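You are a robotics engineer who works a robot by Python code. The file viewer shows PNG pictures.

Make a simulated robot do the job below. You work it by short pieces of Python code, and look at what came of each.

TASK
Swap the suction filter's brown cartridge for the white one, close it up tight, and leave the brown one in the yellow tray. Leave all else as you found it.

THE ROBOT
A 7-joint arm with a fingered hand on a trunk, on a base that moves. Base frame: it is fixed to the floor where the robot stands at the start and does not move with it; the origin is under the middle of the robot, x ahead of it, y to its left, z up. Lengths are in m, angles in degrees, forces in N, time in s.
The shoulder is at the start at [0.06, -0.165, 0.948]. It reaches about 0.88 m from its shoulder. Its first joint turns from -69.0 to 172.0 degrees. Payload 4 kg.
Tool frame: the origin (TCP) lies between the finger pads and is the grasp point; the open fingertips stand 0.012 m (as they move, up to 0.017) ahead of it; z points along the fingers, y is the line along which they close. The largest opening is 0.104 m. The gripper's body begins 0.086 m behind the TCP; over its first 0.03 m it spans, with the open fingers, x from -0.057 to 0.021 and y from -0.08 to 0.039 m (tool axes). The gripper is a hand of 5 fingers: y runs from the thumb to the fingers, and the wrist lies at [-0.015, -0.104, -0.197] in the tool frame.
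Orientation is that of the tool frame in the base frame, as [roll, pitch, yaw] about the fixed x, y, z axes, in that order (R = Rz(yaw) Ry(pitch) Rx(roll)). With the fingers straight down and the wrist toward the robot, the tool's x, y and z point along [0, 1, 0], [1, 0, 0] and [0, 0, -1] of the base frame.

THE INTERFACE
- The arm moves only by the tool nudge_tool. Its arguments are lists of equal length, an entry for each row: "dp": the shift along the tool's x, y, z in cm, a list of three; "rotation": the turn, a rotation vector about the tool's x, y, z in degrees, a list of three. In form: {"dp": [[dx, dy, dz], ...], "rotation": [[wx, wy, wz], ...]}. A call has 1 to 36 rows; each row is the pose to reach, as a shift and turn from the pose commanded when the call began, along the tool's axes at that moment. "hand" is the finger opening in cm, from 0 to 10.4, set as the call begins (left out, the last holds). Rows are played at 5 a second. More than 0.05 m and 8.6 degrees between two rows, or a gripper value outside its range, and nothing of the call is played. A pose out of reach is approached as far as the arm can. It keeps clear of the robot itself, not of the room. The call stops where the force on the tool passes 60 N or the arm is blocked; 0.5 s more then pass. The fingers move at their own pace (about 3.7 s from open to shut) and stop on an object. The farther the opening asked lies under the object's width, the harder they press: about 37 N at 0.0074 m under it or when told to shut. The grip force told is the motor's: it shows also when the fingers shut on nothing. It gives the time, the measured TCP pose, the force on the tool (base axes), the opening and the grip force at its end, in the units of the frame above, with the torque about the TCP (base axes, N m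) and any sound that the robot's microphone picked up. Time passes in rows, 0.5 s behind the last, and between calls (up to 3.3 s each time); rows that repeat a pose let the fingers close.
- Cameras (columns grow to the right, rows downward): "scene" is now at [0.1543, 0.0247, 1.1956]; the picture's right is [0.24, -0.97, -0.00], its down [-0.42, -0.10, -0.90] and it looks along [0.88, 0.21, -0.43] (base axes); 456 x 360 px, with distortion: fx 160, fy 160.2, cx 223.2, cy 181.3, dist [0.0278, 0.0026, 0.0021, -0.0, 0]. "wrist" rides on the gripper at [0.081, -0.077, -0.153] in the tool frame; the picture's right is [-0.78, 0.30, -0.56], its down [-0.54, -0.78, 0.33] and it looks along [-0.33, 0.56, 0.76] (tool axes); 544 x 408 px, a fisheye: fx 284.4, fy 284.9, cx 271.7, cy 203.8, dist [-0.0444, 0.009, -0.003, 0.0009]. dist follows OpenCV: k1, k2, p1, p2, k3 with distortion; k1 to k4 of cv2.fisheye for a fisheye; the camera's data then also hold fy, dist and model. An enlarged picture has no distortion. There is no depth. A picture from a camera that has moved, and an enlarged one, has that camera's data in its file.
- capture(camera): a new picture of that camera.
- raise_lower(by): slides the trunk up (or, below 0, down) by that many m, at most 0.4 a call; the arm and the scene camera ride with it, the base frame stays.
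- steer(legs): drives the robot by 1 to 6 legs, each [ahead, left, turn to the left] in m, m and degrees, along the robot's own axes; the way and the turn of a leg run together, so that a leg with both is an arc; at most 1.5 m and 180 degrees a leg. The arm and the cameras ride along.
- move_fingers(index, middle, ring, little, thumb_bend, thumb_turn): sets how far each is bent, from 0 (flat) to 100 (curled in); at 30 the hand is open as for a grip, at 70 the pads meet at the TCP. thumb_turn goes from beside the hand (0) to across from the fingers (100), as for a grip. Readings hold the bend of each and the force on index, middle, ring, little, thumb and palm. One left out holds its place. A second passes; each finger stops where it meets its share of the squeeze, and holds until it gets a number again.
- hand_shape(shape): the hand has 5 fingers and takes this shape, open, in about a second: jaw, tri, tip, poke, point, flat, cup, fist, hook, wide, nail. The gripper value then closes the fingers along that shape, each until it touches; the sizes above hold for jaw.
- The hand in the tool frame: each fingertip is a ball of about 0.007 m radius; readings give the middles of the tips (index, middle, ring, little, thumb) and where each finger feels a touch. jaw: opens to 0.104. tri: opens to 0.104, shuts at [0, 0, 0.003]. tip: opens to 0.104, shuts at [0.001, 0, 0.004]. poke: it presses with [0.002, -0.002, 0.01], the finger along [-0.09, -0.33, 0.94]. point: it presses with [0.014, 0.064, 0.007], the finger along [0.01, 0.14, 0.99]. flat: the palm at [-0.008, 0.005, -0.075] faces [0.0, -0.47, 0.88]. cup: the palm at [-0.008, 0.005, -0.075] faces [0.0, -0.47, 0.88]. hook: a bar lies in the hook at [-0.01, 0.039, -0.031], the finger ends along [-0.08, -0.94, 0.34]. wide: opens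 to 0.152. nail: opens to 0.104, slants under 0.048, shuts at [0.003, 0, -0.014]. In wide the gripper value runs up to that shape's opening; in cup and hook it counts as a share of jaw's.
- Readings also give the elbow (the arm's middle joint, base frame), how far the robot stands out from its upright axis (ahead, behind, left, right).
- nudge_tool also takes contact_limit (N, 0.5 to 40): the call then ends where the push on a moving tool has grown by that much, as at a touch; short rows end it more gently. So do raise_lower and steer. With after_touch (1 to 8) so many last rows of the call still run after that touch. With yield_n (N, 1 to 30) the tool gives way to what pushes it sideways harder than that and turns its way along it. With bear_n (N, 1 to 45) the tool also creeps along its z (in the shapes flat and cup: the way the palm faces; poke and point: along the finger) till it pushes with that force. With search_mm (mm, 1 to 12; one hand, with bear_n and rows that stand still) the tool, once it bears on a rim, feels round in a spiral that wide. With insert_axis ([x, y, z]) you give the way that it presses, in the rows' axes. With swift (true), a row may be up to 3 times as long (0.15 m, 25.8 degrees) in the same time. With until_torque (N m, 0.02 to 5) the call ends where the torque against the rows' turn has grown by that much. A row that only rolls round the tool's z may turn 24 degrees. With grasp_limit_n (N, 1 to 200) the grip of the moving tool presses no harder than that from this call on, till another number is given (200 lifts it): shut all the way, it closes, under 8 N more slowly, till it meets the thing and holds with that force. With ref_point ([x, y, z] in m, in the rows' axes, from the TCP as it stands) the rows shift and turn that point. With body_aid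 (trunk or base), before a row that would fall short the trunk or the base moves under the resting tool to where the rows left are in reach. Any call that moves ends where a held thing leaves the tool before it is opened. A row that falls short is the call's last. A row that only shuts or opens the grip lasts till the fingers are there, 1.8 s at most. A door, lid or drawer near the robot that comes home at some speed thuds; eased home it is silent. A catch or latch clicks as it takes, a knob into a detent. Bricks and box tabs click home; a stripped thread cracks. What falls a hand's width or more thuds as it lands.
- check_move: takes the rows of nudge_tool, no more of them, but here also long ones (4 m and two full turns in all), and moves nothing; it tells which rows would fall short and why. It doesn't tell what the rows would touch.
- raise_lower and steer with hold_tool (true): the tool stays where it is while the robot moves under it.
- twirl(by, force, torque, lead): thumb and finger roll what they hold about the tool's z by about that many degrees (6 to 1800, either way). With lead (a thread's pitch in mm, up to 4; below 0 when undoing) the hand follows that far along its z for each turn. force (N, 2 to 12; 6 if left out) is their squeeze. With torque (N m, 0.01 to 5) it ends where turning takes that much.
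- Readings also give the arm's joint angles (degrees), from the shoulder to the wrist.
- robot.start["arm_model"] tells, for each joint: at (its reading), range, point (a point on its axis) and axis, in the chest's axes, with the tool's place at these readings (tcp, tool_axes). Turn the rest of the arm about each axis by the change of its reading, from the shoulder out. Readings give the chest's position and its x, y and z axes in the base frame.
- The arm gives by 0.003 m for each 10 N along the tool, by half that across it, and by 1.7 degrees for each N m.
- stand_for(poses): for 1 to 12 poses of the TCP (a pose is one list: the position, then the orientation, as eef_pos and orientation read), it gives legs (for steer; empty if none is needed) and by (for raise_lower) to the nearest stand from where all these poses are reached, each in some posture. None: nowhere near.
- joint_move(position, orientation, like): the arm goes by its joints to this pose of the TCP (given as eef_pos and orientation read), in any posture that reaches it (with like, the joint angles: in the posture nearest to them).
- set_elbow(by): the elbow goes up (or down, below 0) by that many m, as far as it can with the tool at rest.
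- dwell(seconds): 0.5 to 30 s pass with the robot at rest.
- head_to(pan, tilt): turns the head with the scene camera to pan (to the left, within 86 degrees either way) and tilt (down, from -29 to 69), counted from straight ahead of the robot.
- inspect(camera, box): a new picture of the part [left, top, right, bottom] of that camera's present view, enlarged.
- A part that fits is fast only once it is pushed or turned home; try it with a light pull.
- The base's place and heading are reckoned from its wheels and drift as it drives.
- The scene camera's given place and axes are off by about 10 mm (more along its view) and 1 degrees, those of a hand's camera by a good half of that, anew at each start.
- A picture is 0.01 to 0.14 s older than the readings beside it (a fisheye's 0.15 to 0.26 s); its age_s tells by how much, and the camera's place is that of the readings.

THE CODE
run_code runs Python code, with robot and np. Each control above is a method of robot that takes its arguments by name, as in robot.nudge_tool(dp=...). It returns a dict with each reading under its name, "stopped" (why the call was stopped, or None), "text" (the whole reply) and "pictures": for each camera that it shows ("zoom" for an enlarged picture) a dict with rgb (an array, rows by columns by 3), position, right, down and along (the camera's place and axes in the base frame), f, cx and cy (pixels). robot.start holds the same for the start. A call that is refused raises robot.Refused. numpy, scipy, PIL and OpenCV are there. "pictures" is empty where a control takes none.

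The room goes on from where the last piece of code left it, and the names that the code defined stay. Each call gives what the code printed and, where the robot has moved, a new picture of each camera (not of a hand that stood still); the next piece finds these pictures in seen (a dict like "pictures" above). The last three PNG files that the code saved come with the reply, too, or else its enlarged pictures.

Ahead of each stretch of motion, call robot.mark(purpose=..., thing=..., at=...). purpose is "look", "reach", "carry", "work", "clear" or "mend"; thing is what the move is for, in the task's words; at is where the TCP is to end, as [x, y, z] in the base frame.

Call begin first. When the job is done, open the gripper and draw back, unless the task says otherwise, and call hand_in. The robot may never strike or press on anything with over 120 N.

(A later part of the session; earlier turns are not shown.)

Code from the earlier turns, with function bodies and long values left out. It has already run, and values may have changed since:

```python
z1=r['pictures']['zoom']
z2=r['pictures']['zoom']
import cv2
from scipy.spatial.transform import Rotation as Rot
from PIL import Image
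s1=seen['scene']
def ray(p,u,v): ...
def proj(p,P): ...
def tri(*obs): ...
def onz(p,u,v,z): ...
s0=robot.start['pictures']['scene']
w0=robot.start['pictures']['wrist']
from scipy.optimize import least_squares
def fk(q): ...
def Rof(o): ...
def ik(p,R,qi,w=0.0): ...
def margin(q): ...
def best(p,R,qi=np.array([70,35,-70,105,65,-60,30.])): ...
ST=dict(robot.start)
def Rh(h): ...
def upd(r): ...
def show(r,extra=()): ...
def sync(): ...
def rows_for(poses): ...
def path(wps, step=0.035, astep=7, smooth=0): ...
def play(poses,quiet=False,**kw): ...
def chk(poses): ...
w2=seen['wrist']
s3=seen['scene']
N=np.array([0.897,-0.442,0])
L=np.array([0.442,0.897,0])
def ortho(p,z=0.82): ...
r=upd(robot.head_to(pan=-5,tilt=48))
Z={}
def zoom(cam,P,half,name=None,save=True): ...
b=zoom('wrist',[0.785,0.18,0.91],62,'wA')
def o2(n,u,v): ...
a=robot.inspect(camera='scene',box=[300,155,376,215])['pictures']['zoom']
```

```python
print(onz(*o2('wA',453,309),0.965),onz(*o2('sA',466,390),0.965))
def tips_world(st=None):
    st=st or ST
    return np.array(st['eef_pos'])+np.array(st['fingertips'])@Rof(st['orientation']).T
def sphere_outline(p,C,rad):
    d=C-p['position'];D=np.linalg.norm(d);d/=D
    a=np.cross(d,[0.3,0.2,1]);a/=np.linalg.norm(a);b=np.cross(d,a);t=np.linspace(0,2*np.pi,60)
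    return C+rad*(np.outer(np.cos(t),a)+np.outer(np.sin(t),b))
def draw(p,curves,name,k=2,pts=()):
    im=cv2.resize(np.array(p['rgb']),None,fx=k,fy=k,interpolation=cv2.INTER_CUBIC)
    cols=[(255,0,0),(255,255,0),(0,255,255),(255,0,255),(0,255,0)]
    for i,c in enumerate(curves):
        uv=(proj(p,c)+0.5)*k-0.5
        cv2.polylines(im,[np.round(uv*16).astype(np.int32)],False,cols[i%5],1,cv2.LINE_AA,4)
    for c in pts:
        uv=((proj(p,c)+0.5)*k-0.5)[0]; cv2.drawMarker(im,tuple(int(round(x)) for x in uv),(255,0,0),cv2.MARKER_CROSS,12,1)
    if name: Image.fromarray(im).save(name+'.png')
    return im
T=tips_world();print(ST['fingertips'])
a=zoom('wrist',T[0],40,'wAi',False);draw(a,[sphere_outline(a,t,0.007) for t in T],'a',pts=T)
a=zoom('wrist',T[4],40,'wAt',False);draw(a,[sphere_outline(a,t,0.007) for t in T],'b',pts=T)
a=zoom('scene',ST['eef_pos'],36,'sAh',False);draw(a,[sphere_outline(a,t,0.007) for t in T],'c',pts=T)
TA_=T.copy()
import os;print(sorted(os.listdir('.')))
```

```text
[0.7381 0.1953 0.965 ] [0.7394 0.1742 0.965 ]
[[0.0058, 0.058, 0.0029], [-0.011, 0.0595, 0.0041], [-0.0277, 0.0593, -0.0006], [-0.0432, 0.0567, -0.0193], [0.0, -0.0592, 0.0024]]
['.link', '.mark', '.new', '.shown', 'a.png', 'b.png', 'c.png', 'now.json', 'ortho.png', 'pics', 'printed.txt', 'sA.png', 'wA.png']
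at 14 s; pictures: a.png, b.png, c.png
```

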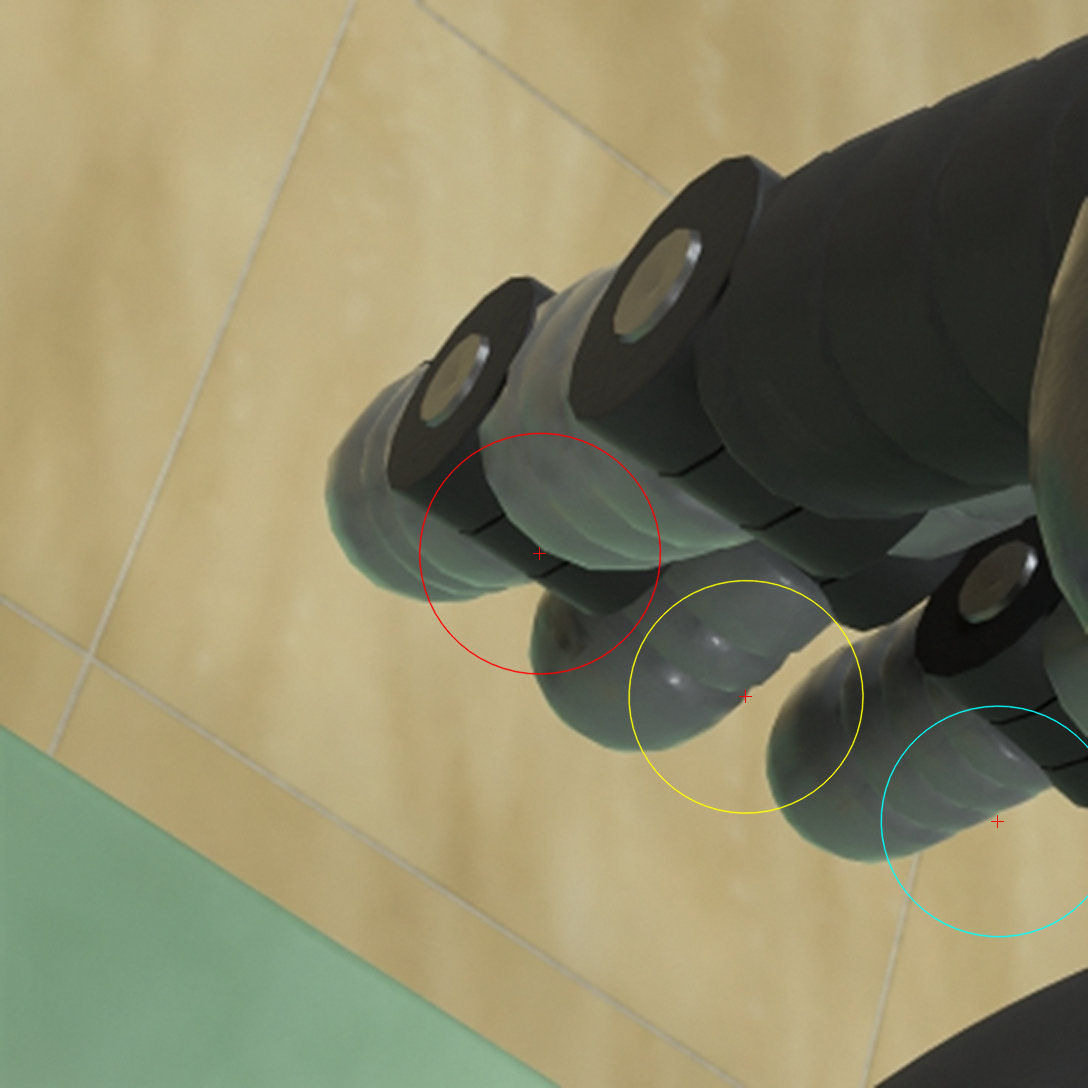

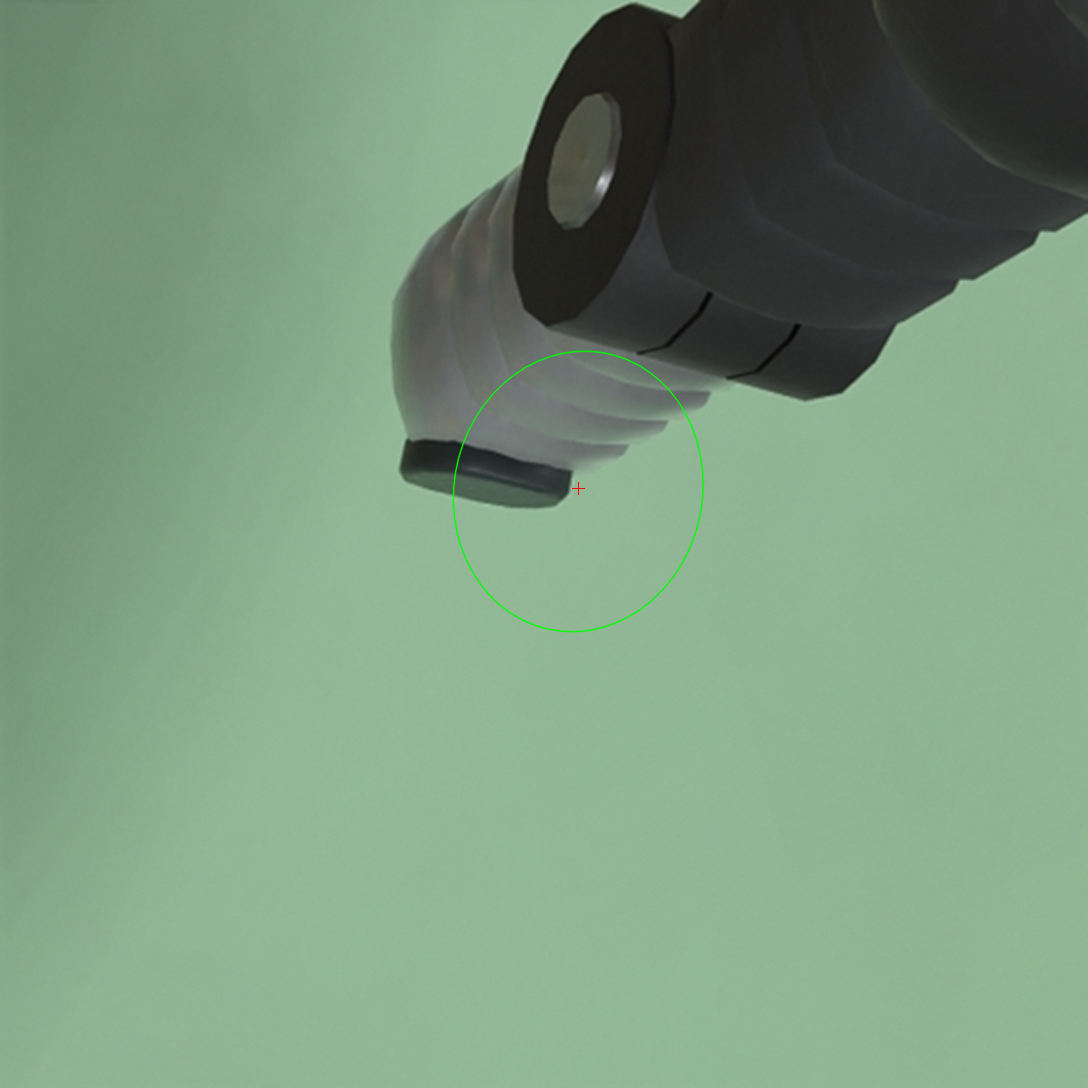

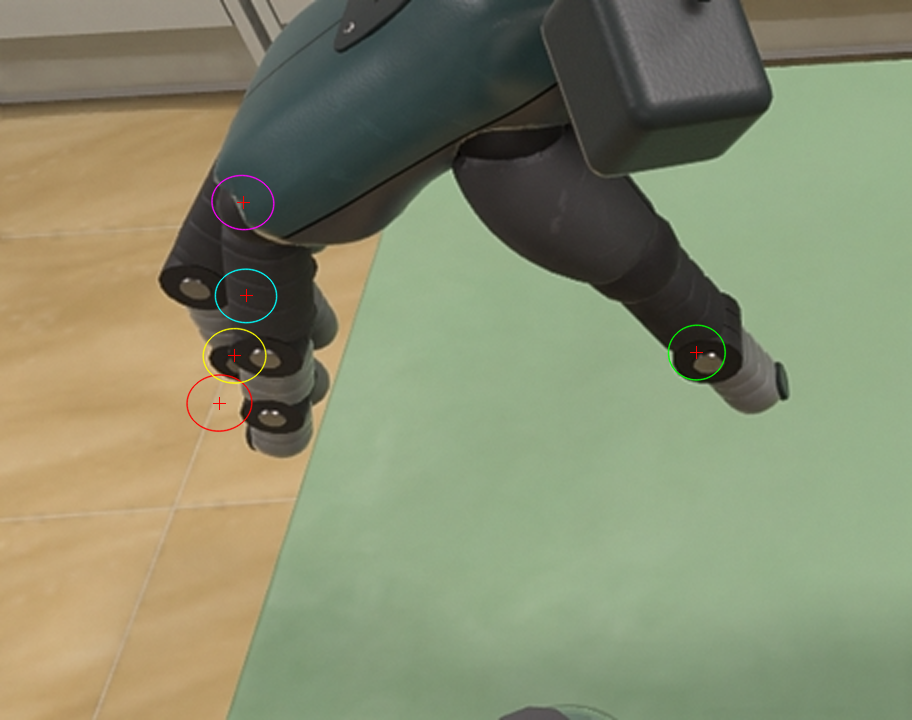

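```python
z1=dict(z1,cam='scene',stand=0);z2=dict(z2,cam='wrist',stand=0);Z['s0']=z1;Z['w0']=z2
CAL={'scene':np.zeros(6),'wrist':np.zeros(6),'odo':np.zeros(3)}
def cor(p,cal=None,cam=None):
    cal=cal or CAL;c=cal[cam or p['cam']]
    Rc=np.stack([p['right'],p['down'],p['along']],1)
    pos=p['position']+Rc@c[:3];Rc=Rc@Rot.from_rotvec(c[3:]).as_matrix()
    if p.get('stand',1)==0:
        o=cal['odo'];Rz=Rot.from_rotvec([0,0,o[2]]).as_matrix();pos=Rz@pos+[o[0],o[1],0];Rc=Rz@Rc
    q=dict(p);q.update(position=pos,right=Rc[:,0],down=Rc[:,1],along=Rc[:,2]);return q
OBS=[]  # (picture, point name or xyz, u, v, sigma in m)
def add(n,pt,u,v,sig=0.0005,k=2): OBS.append((n,pt,(u+0.5)/k-0.5,(v+0.5)/k-0.5,sig))
for i,(u,v) in zip((0,1,2),[(441,487),(641,640),(877,752)]): add('wAi',TA_[i],u,v)
add('wAt',TA_[4],510,345,0.0007)
add('sAh',TA_[0],282,431,0.001);add('sAh',TA_[4],751,387,0.001)
for nm,a,b,c,d in [('nut',(218,74),(407,147),(466,390),(453,309)),('bR',(331,270),(352,486),(871,519),(2,1020)),('bL',(116,202),(118,177),(269,622),(431,49)),('cFR',(328,213),(381,391),(770,377),(380,915))]:
    s=0.0006 if nm=='nut' else 0.0012
    add('s0',nm,*a,0.0015,1);add('w0',nm,*b,0.0015,1);add('sA',nm,*c,max(s,0.001));add('wA',nm,*d,s)
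PTS={}
def ba(verbose=True):
    names=sorted({o[1] for o in OBS if isinstance(o[1],str)})
    for n in names:
        if n not in PTS: PTS[n]=tri(*[(cor(Z[o[0]]),o[2],o[3]) for o in OBS if isinstance(o[1],str) and o[1]==n])[0]
    x0=np.r_[CAL['scene'],CAL['wrist'],CAL['odo'],np.concatenate([PTS[n] for n in names])]
    pri=np.r_[0.008,0.008,0.014,[0.014]*3,0.005,0.005,0.008,[0.009]*3,0.008,0.008,0.012]
    def f(x):
        cal={'scene':x[:6],'wrist':x[6:12],'odo':x[12:15]};res=[];C={}
        for n,pt,u,v,s in OBS:
            if n not in C: C[n]=cor(Z[n],cal)
            p=C[n];X=x[15+3*names.index(pt):][:3] if isinstance(pt,str) else pt
            res.extend((proj(p,X)[0]-[u,v])/p['f']*((X-p['position'])@p['along'])/s)
        return np.r_[res,x[:15]/pri]
    s=least_squares(f,x0,x_scale=0.01);x=s.x;sd=np.sqrt(np.diag(np.linalg.inv(s.jac.T@s.jac)))
    CAL.update(scene=x[:6],wrist=x[6:12],odo=x[12:15])
    for i,n in enumerate(names): PTS[n]=x[15+3*i:18+3*i]
    if verbose:
        print(CAL,'\nsd',sd[:15]);print('res',[(o[0],o[1] if isinstance(o[1],str) else 't',*s.fun[2*i:2*i+2].round(1).tolist()) for i,o in enumerate(OBS) if np.abs(s.fun[2*i:2*i+2]).max()>1])
        for i,n in enumerate(names): print(n,PTS[n],sd[15+3*i:18+3*i])
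ba()
```

```text
{'scene': array([-0.0072, -0.0074, -0.0017,  0.0047, -0.0148, -0.0079]), 'wrist': array([ 0.0039,  0.0048, -0.0086,  0.0036,  0.0074,  0.0045]), 'odo': array([-0.0012, -0.0008, -0.0011])} 
sd [0.0034 0.0031 0.0035 0.0066 0.0072 0.0052 0.001  0.0011 0.0012 0.0042 0.004  0.0046 0.0051 0.0056 0.0075]
res []
bL [0.7603 0.2665 0.8858] [0.0018 0.0019 0.0045]
bR [0.7017 0.0956 0.8835] [0.0016 0.001  0.0045]
cFR [0.7544 0.1062 0.8992] [0.0019 0.001  0.0045]
nut [0.7305 0.1807 1.0022] [0.0012 0.0009 0.003 ]
at 14 s; pictures: none, as the robot has not moved
```

```python
H=80
robot.mark(purpose='reach',thing="suction filter's nut",at=[0.731,0.181,0.999])
r=upd(robot.hand_shape(shape='tip'))
r=play(path([([0.7315,0.181,1.035],Rh(H))],step=0.02),hand=5.6);print(r['fingertips'],r['elbow'])
a=zoom('scene',[0.73,0.18,0.99],36,'sB');b=zoom('wrist',[0.73,0.18,0.97],90,'wB')
```

```text
stopped: None | time: 16.6 | eef_pos: [0.729, 0.181, 1.0372] | orientation: [179.9, 0.1, 170.1] | contact_force: [-0.5, -0.2, 1.3] | torque: [-0.01, -0.01, -0.01] | width: 0.0566 | finger_force: 0.1 | finger forces: [0.0, 0.0, 0.0, 0.1, 0.0, 0.0] | joint angles: [83.1, 16.9, -79.7, 105.2, 97.9, -64.6, -20.3]
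    joints allow a turn about the tool's z of : [180.0, -160.0]
[[-0.0003, 0.0351, 0.0037], [-0.008, -0.0034, -0.0466], [-0.0244, -0.0069, -0.0558], [-0.0363, -0.0074, -0.0625], [0.0001, -0.0358, 0.0026]] [0.5574, -0.1918, 1.1837]
at 17 s; pictures: scene, wrist, sB.png, wB.png
```

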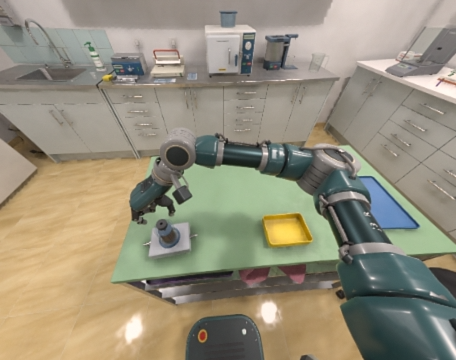

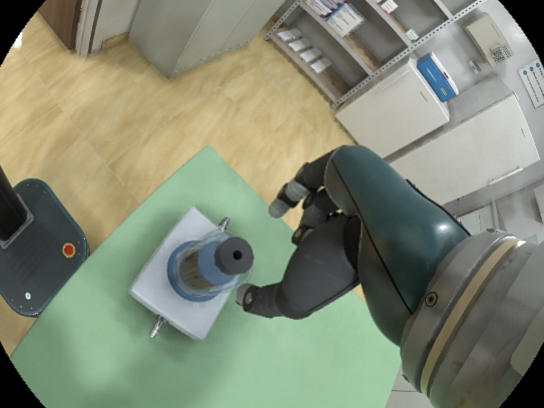

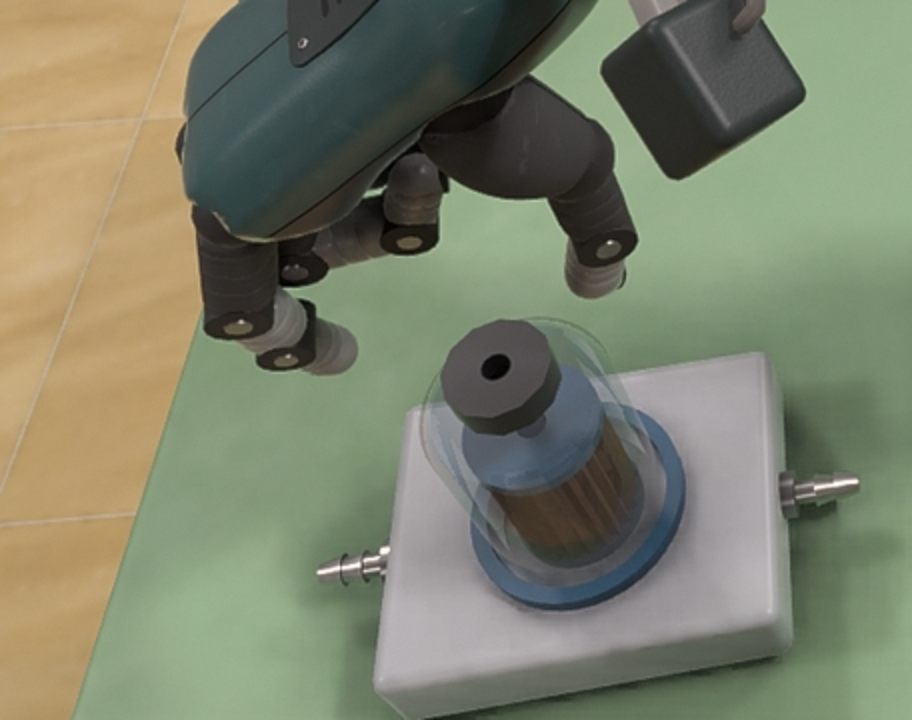

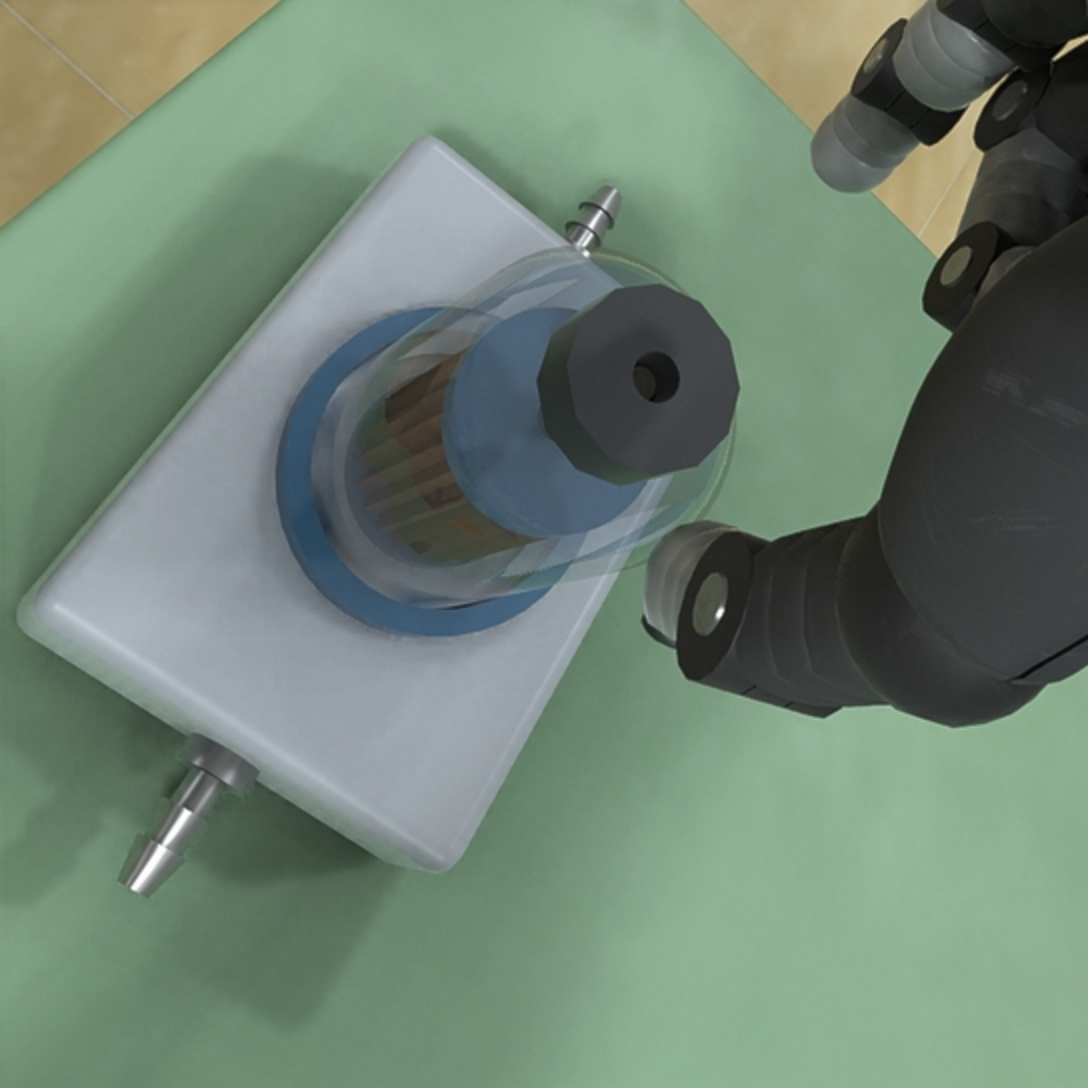

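```python
s5=seen['scene'];w5=seen['wrist']
TB_=tips_world()
print(sorted(os.listdir('pics')))
a=robot.inspect(camera='scene',box=[310,150,436,250])
a=robot.inspect(camera='wrist',box=[260,0,420,120])
a=robot.inspect(camera='scene',box=[110,250,320,320])
```

```text
['000_scene.json', '000_scene.png', '000_wrist.json', '000_wrist.png', '001_scene.json', '001_scene.png', '001_wrist.json', '001_wrist.png', '002_zoom.json', '002_zoom.png', '003_zoom.json', '003_zoom.png', '004_zoom.json', '004_zoom.png', '005_zoom.json', '005_zoom.png', '006_zoom.json', '006_zoom.png', '007_zoom.json', '007_zoom.png', '009_scene.json', '009_scene.png', '009_wrist.json', '009_wrist.png', '010_zoom.json', '010_zoom.png', '011_zoom.json', '011_zoom.png', '013_scene.json', '013_scene.png', '013_wrist.json', '013_wrist.png', '016_scene.json', '016_scene.png', '016_wrist.json', '016_wrist.png', '017_zoom.json', '017_zoom.png', '019_scene.json', '019_scene.png', '019_wrist.json', '019_wrist.png', '020_zoom.json', '020_zoom.png', '021_zoom.json', '021_zoom.png', '023_scene.json', '023_scene.png', '023_wrist.json', '023_wrist.png', '025_scene.json', '025_scene.png', '026_zoom.json', '026_zoom.png', '027_wrist.json', '027_wrist.png', '028_zoom.json', '028_zoom.png', '029_scene.json', '029_scene.png', '029_wrist.json', '029_wrist.png', '030_zoom.json', '030_zoom.png', '031_wrist.json', '031_wrist.png', '032_zoom.json', '032_zoom.png', '033_wrist.json', '033_wrist.png', '034_zoom.json', '034_zoom.png', '035_scene.json', '035_scene.png', '036_zoom.json', '036_zoom.png', '039_scene.json', '039_scene.png', '040_zoom.json', '040_zoom.png', '041_wrist.json', '041_wrist.png', '042_zoom.json', '042_zoom.png', '043_scene.json', '043_scene.png', '043_wrist.json', '043_wrist.png']
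at 17 s; pictures: 044_zoom.png, 045_zoom.png, 046_zoom.png
```

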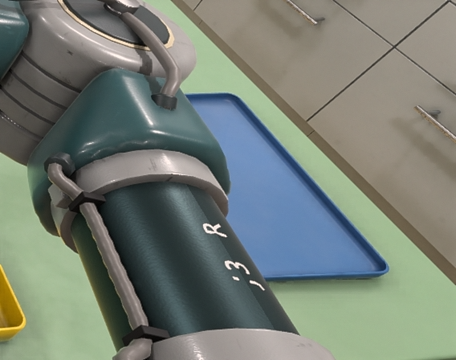

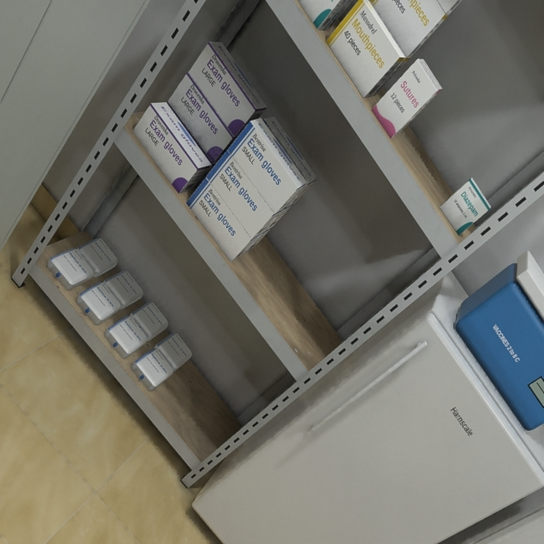

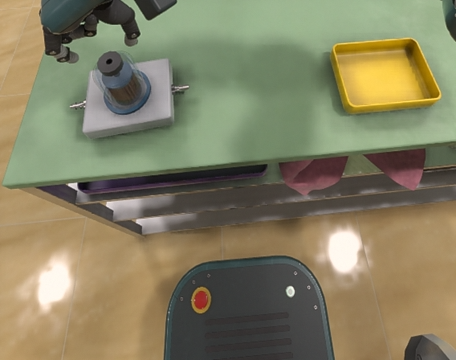

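```python
import json
def loadp(n):
    d=json.load(open(f'pics/{n}.json'));d={k:(np.array(v) if isinstance(v,list) else v) for k,v in d.items()}
    d['rgb']=np.array(Image.open(f'pics/{n}.png').convert('RGB'));return d
s4=loadp('023_scene');print({k:v for k,v in s4.items() if k!='rgb'})
def ortho2(p,z=0.868):
    nn,ll=np.meshgrid(np.linspace(1.15,0.45,350),np.linspace(0.1,-0.6,350),indexing='ij')
    X=nn[...,None]*N+ll[...,None]*L+np.array([0,0,z])
    uv=proj(p,X.reshape(-1,3)).reshape(350,350,2).astype(np.float32)
    return cv2.remap(np.array(p['rgb']),uv[...,0],uv[...,1],cv2.INTER_CUBIC)
o=[ortho2(cor(p,cam='scene')) for p in (s0,s1,s3,s4,s5)]+[ortho2(cor(w2,cam='wrist'))]
Image.fromarray(np.vstack([np.hstack(o[:3]),np.hstack(o[3:])])).save('ortho.png')
```

```text
{'position': array([0.3922, 0.0813, 1.4398]), 'right': array([-0.9429, -0.3331,  0.0013]), 'down': array([-0.2162,  0.6091, -0.7631]), 'along': array([ 0.2534, -0.7197, -0.6463]), 'f': 160.0, 'cx': 223.2, 'cy': 181.3, 'fy': 160.2, 'dist': array([ 0.0278,  0.0026,  0.0021, -0.    ,  0.    ]), 'model': 'radial', 'age_s': 0.017}
at 17 s; pictures: ortho.png
```

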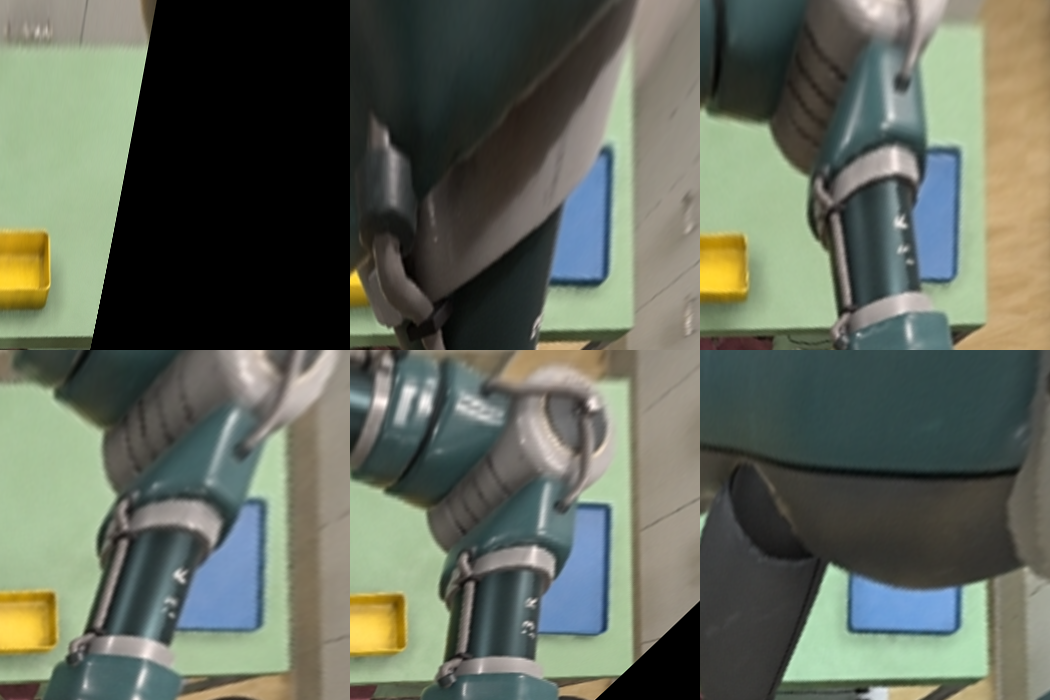

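```python
add('wB','nut',656,377,0.0004);add('wB','bL',611,188,0.0012);add('wB','bR',135,888,0.0012);add('wB','cFR',452,866,0.0012)
add('wB',TB_[0],849,155,0.0007);add('sB',TB_[0],331,350,0.001);add('sB',TB_[4],592,273,0.001);add('sB','nut',496,367,0.0007)
ba()
def circ(c,rad,n=60,R=np.eye(3)):
    t=np.linspace(0,2*np.pi,n+1);return np.array(c)+rad*np.stack([np.cos(t),np.sin(t),0*t],1)@R.T
c=PTS['nut']
def model(c,spec): return [circ([c[0],c[1],c[2]+dz],rad) for dz,rad in spec]
spec=[(0,0.015),(-0.012,0.015),(-0.018,0.026),(-0.037,0.020),(-0.094,0.034)]
draw(cor(Z['s0']),model(c,spec),'a',3);draw(cor(Z['w0']),model(c,spec),'b');draw(cor(Z['wB']),model(c,spec),'c');
```

```text
{'scene': array([-0.0044, -0.0137, -0.0051, -0.0084, -0.018 , -0.0148]), 'wrist': array([ 0.0061,  0.0044, -0.0111,  0.0016, -0.0023,  0.0104]), 'odo': array([-0.0069, -0.0018,  0.0019])} 
sd [0.003  0.0027 0.0028 0.0051 0.0064 0.0047 0.0008 0.001  0.0011 0.0039 0.0032 0.004  0.0039 0.0056 0.0074]
res [('wAi', 't', -0.7, 1.2), ('wAt', 't', 0.7, -1.4), ('wA', 'nut', -2.3, -1.3), ('w0', 'bR', 1.1, 0.1), ('wA', 'bR', -0.2, -1.3), ('s0', 'bL', -0.2, -1.3), ('wA', 'bL', -1.1, -0.5), ('wA', 'cFR', 0.1, -1.4), ('wB', 'nut', 2.1, 1.8), ('wB', 'bL', 1.9, 1.2), ('wB', 'cFR', -0.6, 1.6), ('sB', 't', 0.1, -1.1), ('sB', 'nut', -0.1, 1.1)]
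bL [0.7568 0.2693 0.8812] [0.0015 0.0014 0.0031]
bR [0.6985 0.0958 0.8792] [0.0013 0.0008 0.0032]
cFR [0.7527 0.1072 0.8942] [0.0016 0.0008 0.0031]
nut [0.7279 0.1821 0.9996] [0.0009 0.0007 0.0019]
at 17 s; pictures: a.png, b.png, c.png
```

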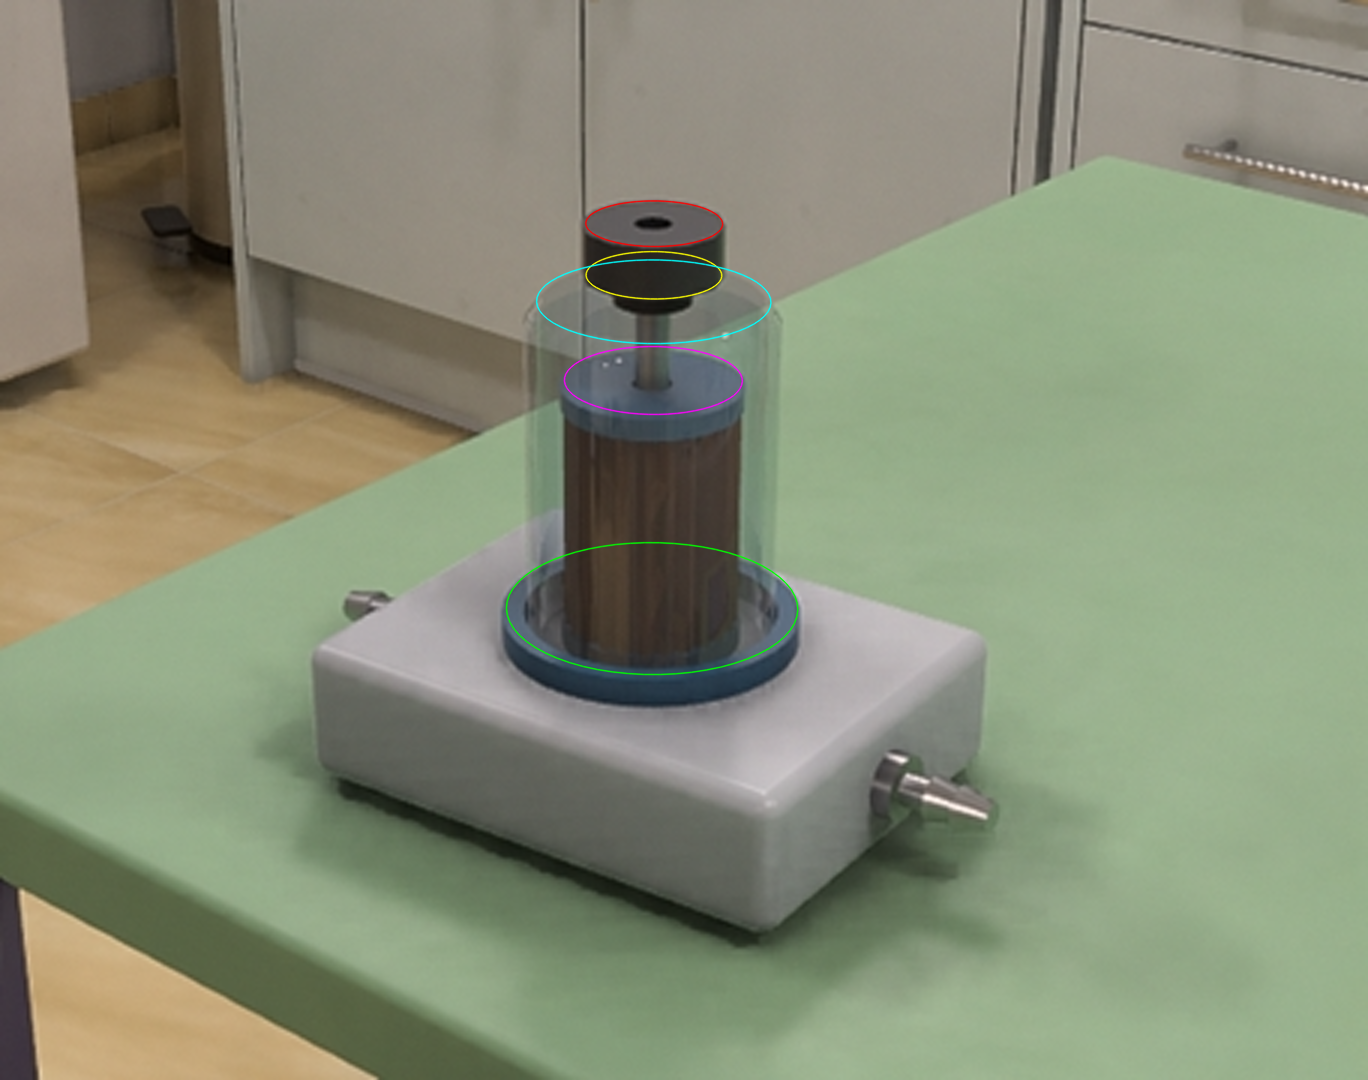

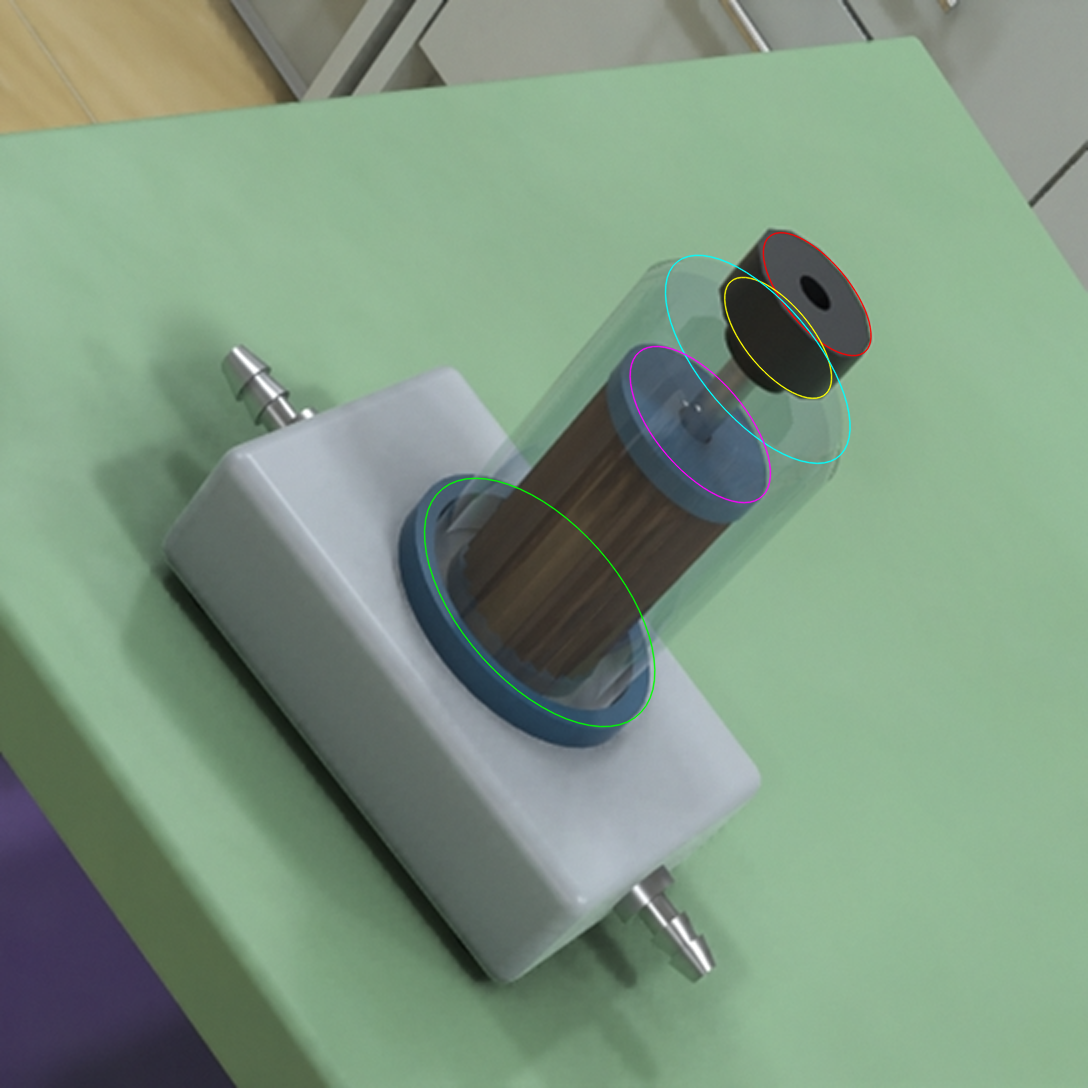

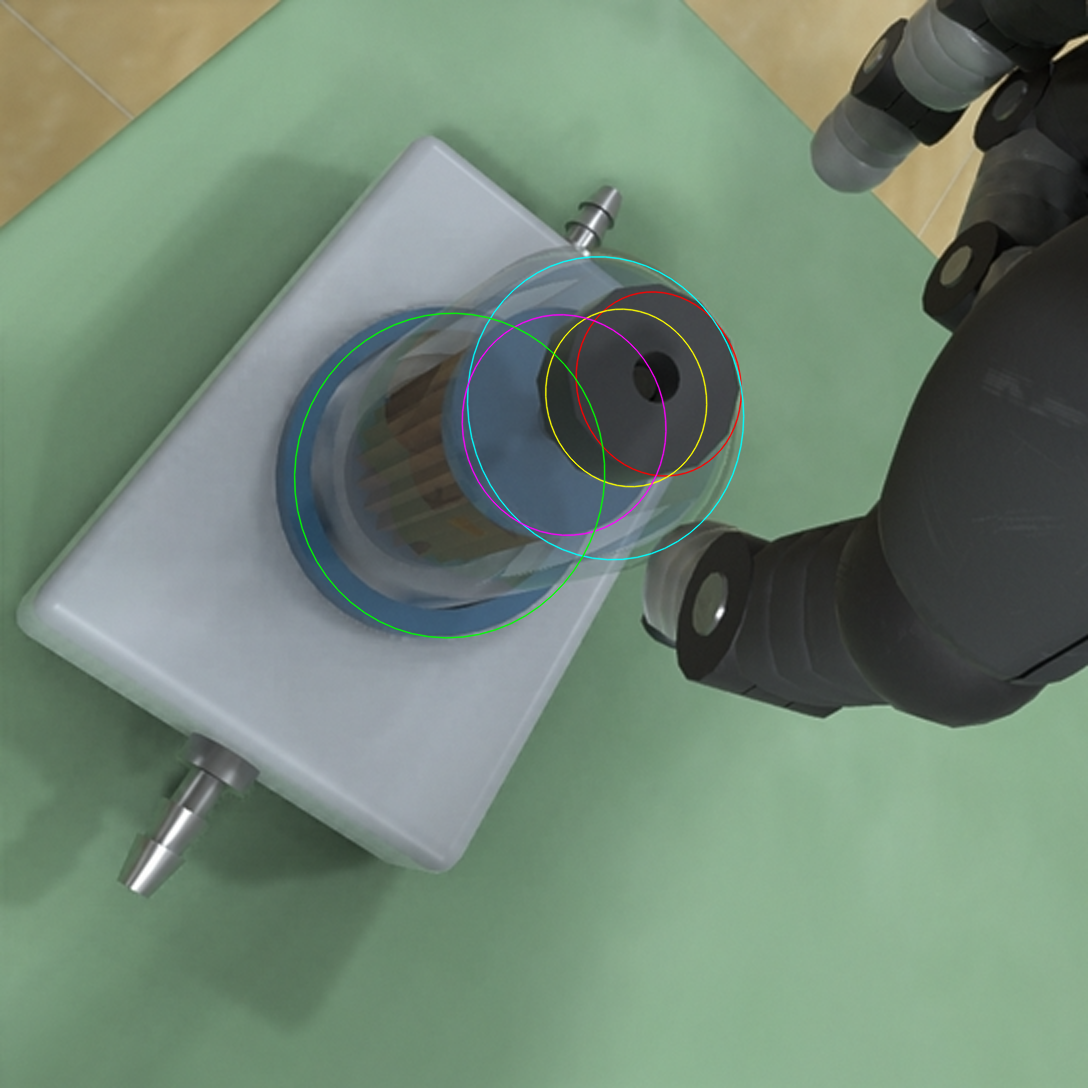

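```python
p=Z['wA'];Rt=Rof(p['ori']);Rc=np.stack([p['right'],p['down'],p['along']],1)
TC=[]
for p in (Z['wA'],Z['wB'],dict(w0,tcp=np.array(robot.start['eef_pos']),ori=robot.start['orientation'])):
    Rt=Rof(p['ori']);Rc=np.stack([p['right'],p['down'],p['along']],1);TC.append((Rt.T@(p['position']-p['tcp']),Rot.from_matrix(Rt.T@Rc).as_rotvec()));print(TC[-1])
tcT=np.mean([t[0] for t in TC],0);tcR=Rot.from_rotvec(np.mean([t[1] for t in TC],0)).as_matrix()
def pose_of(p):
    Rc=np.stack([p['right'],p['down'],p['along']],1);Rt=Rot.from_matrix(Rc@tcR.T).as_matrix();return p['position']-Rt@tcT,Rt
def now():
    p=robot.capture(camera='wrist')['pictures']['wrist'];a,R=pose_of(p);return a,Rot.from_matrix(R).as_euler('xyz',degrees=True)
print(now())
b=zoom('wrist',[0.73,0.18,0.97],90,'wB2');print(b['position'],Z['wB']['position'],b['cx'],b['cy'],Z['wB']['cx'],Z['wB']['cy'])
b=zoom('wrist',[0.728,0.182,1.01],55,'wB3')
```

```text
(array([ 0.0826, -0.0768, -0.1532]), array([-0.6734,  0.6694,  2.5076]))
(array([ 0.0802, -0.0765, -0.1534]), array([-0.6703,  0.6731,  2.5056]))
(array([ 0.0829, -0.0769, -0.1529]), array([-0.6753,  0.6715,  2.5048]))
(array([0.7303, 0.1812, 1.0373]), array([179.8628,  -0.0074, 170.178 ]))
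[0.6365 0.1192 1.1903] [0.6365 0.1192 1.1903] 412.7 60.6 412.7 60.6
at 17 s; pictures: wB2.png, wB3.png
```

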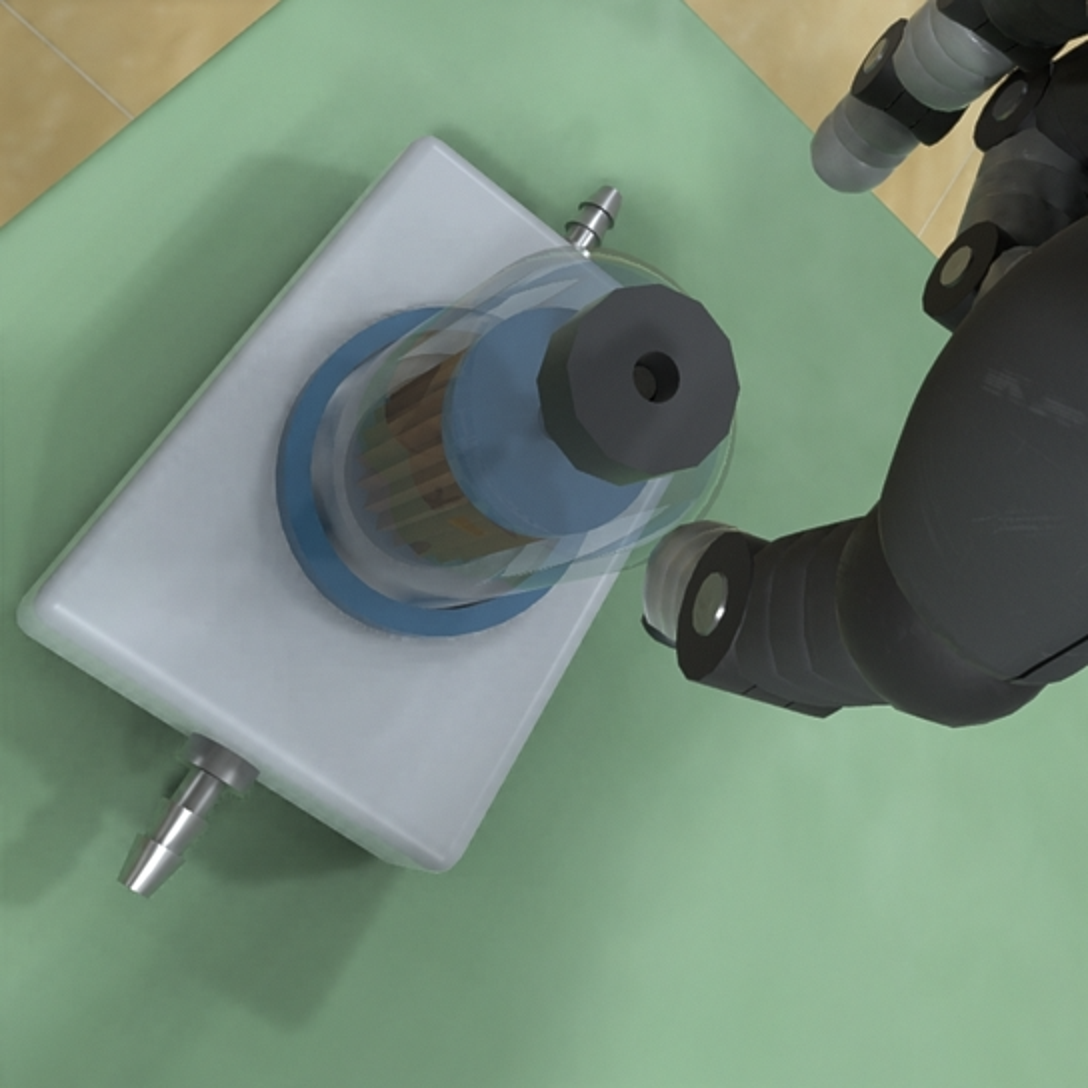

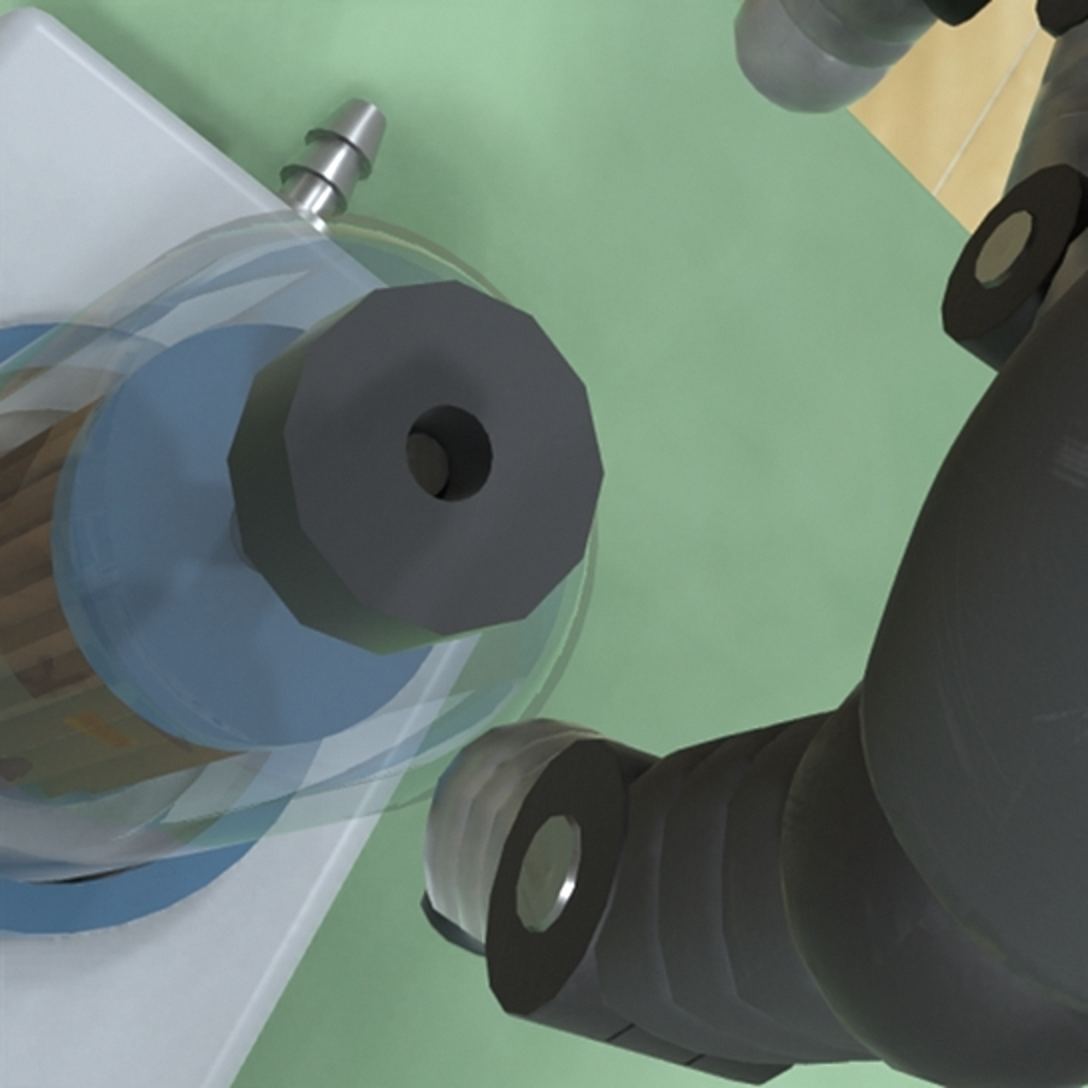

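```python
tcT=TC[0][0];tcR=Rot.from_rotvec(TC[0][1]).as_matrix()
def tipsw(pic,ft=None):
    a,R=pose_of(pic);return a+np.array(ft if ft is not None else ST['fingertips'])@R.T
TB2=tipsw(Z['wB']);TB_[:]=TB2
print(now())
ba()
def intool(X,pic):
    a,R=pose_of(pic);return R.T@(np.array(X)-a)
print('nut in tool',intool(PTS['nut'],Z['wB']))
V=[(378,289),(458,281),(532,314),(585,385),(604,473),(585,561),(526,620),(444,636),(358,601),(301,527),(285,431),(314,344)]
for z in (0.998,1.0,1.002,1.004):
    Q=np.array([onz(cor(Z['wB3']),(u+.5)/2-.5,(v+.5)/2-.5,z) for u,v in V]);c=Q.mean(0);print(z,c,np.linalg.norm(Q-c,axis=1).mean(),np.linalg.norm(Q-c,axis=1).std(),np.degrees(np.angle(np.sum(((Q-c)[:,0]+1j*(Q-c)[:,1])**12)))/12)
```

```text
(array([0.731 , 0.1815, 1.0374]), array([179.7897,  -0.0126, 170.2662]))
{'scene': array([-0.005 , -0.0137, -0.0042, -0.0078, -0.0181, -0.0141]), 'wrist': array([ 0.0064,  0.0046, -0.0106,  0.0026, -0.0024,  0.01  ]), 'odo': array([-0.0052, -0.0019,  0.0015])} 
sd [0.003  0.0027 0.0028 0.0052 0.0064 0.0047 0.0008 0.001  0.0011 0.0039 0.0032 0.004  0.0039 0.0056 0.0074]
res [('wAi', 't', -1.2, 1.1), ('wAi', 't', -1.0, -1.0), ('wAt', 't', 0.1, -1.2), ('wA', 'nut', -2.4, -1.5), ('w0', 'bR', 1.0, 0.1), ('wA', 'bR', -0.2, -1.4), ('s0', 'bL', -0.2, -1.3), ('sA', 'bL', 0.8, 1.1), ('wA', 'bL', -1.0, -0.5), ('wA', 'cFR', 0.0, -1.4), ('wB', 'nut', 2.4, 1.8), ('wB', 'bL', 2.1, 1.2), ('wB', 'cFR', -0.4, 1.7), ('wB', 't', 1.2, -0.2), ('sB', 't', -0.6, -1.7), ('sB', 't', -0.8, -1.8), ('sB', 'nut', 0.1, 1.3)]
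bL [0.7569 0.2689 0.8827] [0.0015 0.0014 0.0031]
bR [0.6989 0.0961 0.8805] [0.0013 0.0008 0.0032]
cFR [0.7528 0.1075 0.8954] [0.0016 0.0008 0.0031]
nut [0.728  0.182  1.0005] [0.0009 0.0007 0.0019]
nut in tool [ 0.003  -0.0001  0.0368]
0.998 [0.7282 0.1833 0.998 ] 0.015877654364204064 0.00010984735519448219 11.175922133879304
1.0 [0.7273 0.1826 1.    ] 0.015720712348315083 0.00010876157356904294 11.175922133879313
1.002 [0.7264 0.1819 1.002 ] 0.015563770332426093 0.0001076757919435461 11.175922133879263
1.004 [0.7255 0.1812 1.004 ] 0.015406828316537108 0.00010659001031808097 11.175922133879295
at 17 s; pictures: none, as the robot has not moved
```

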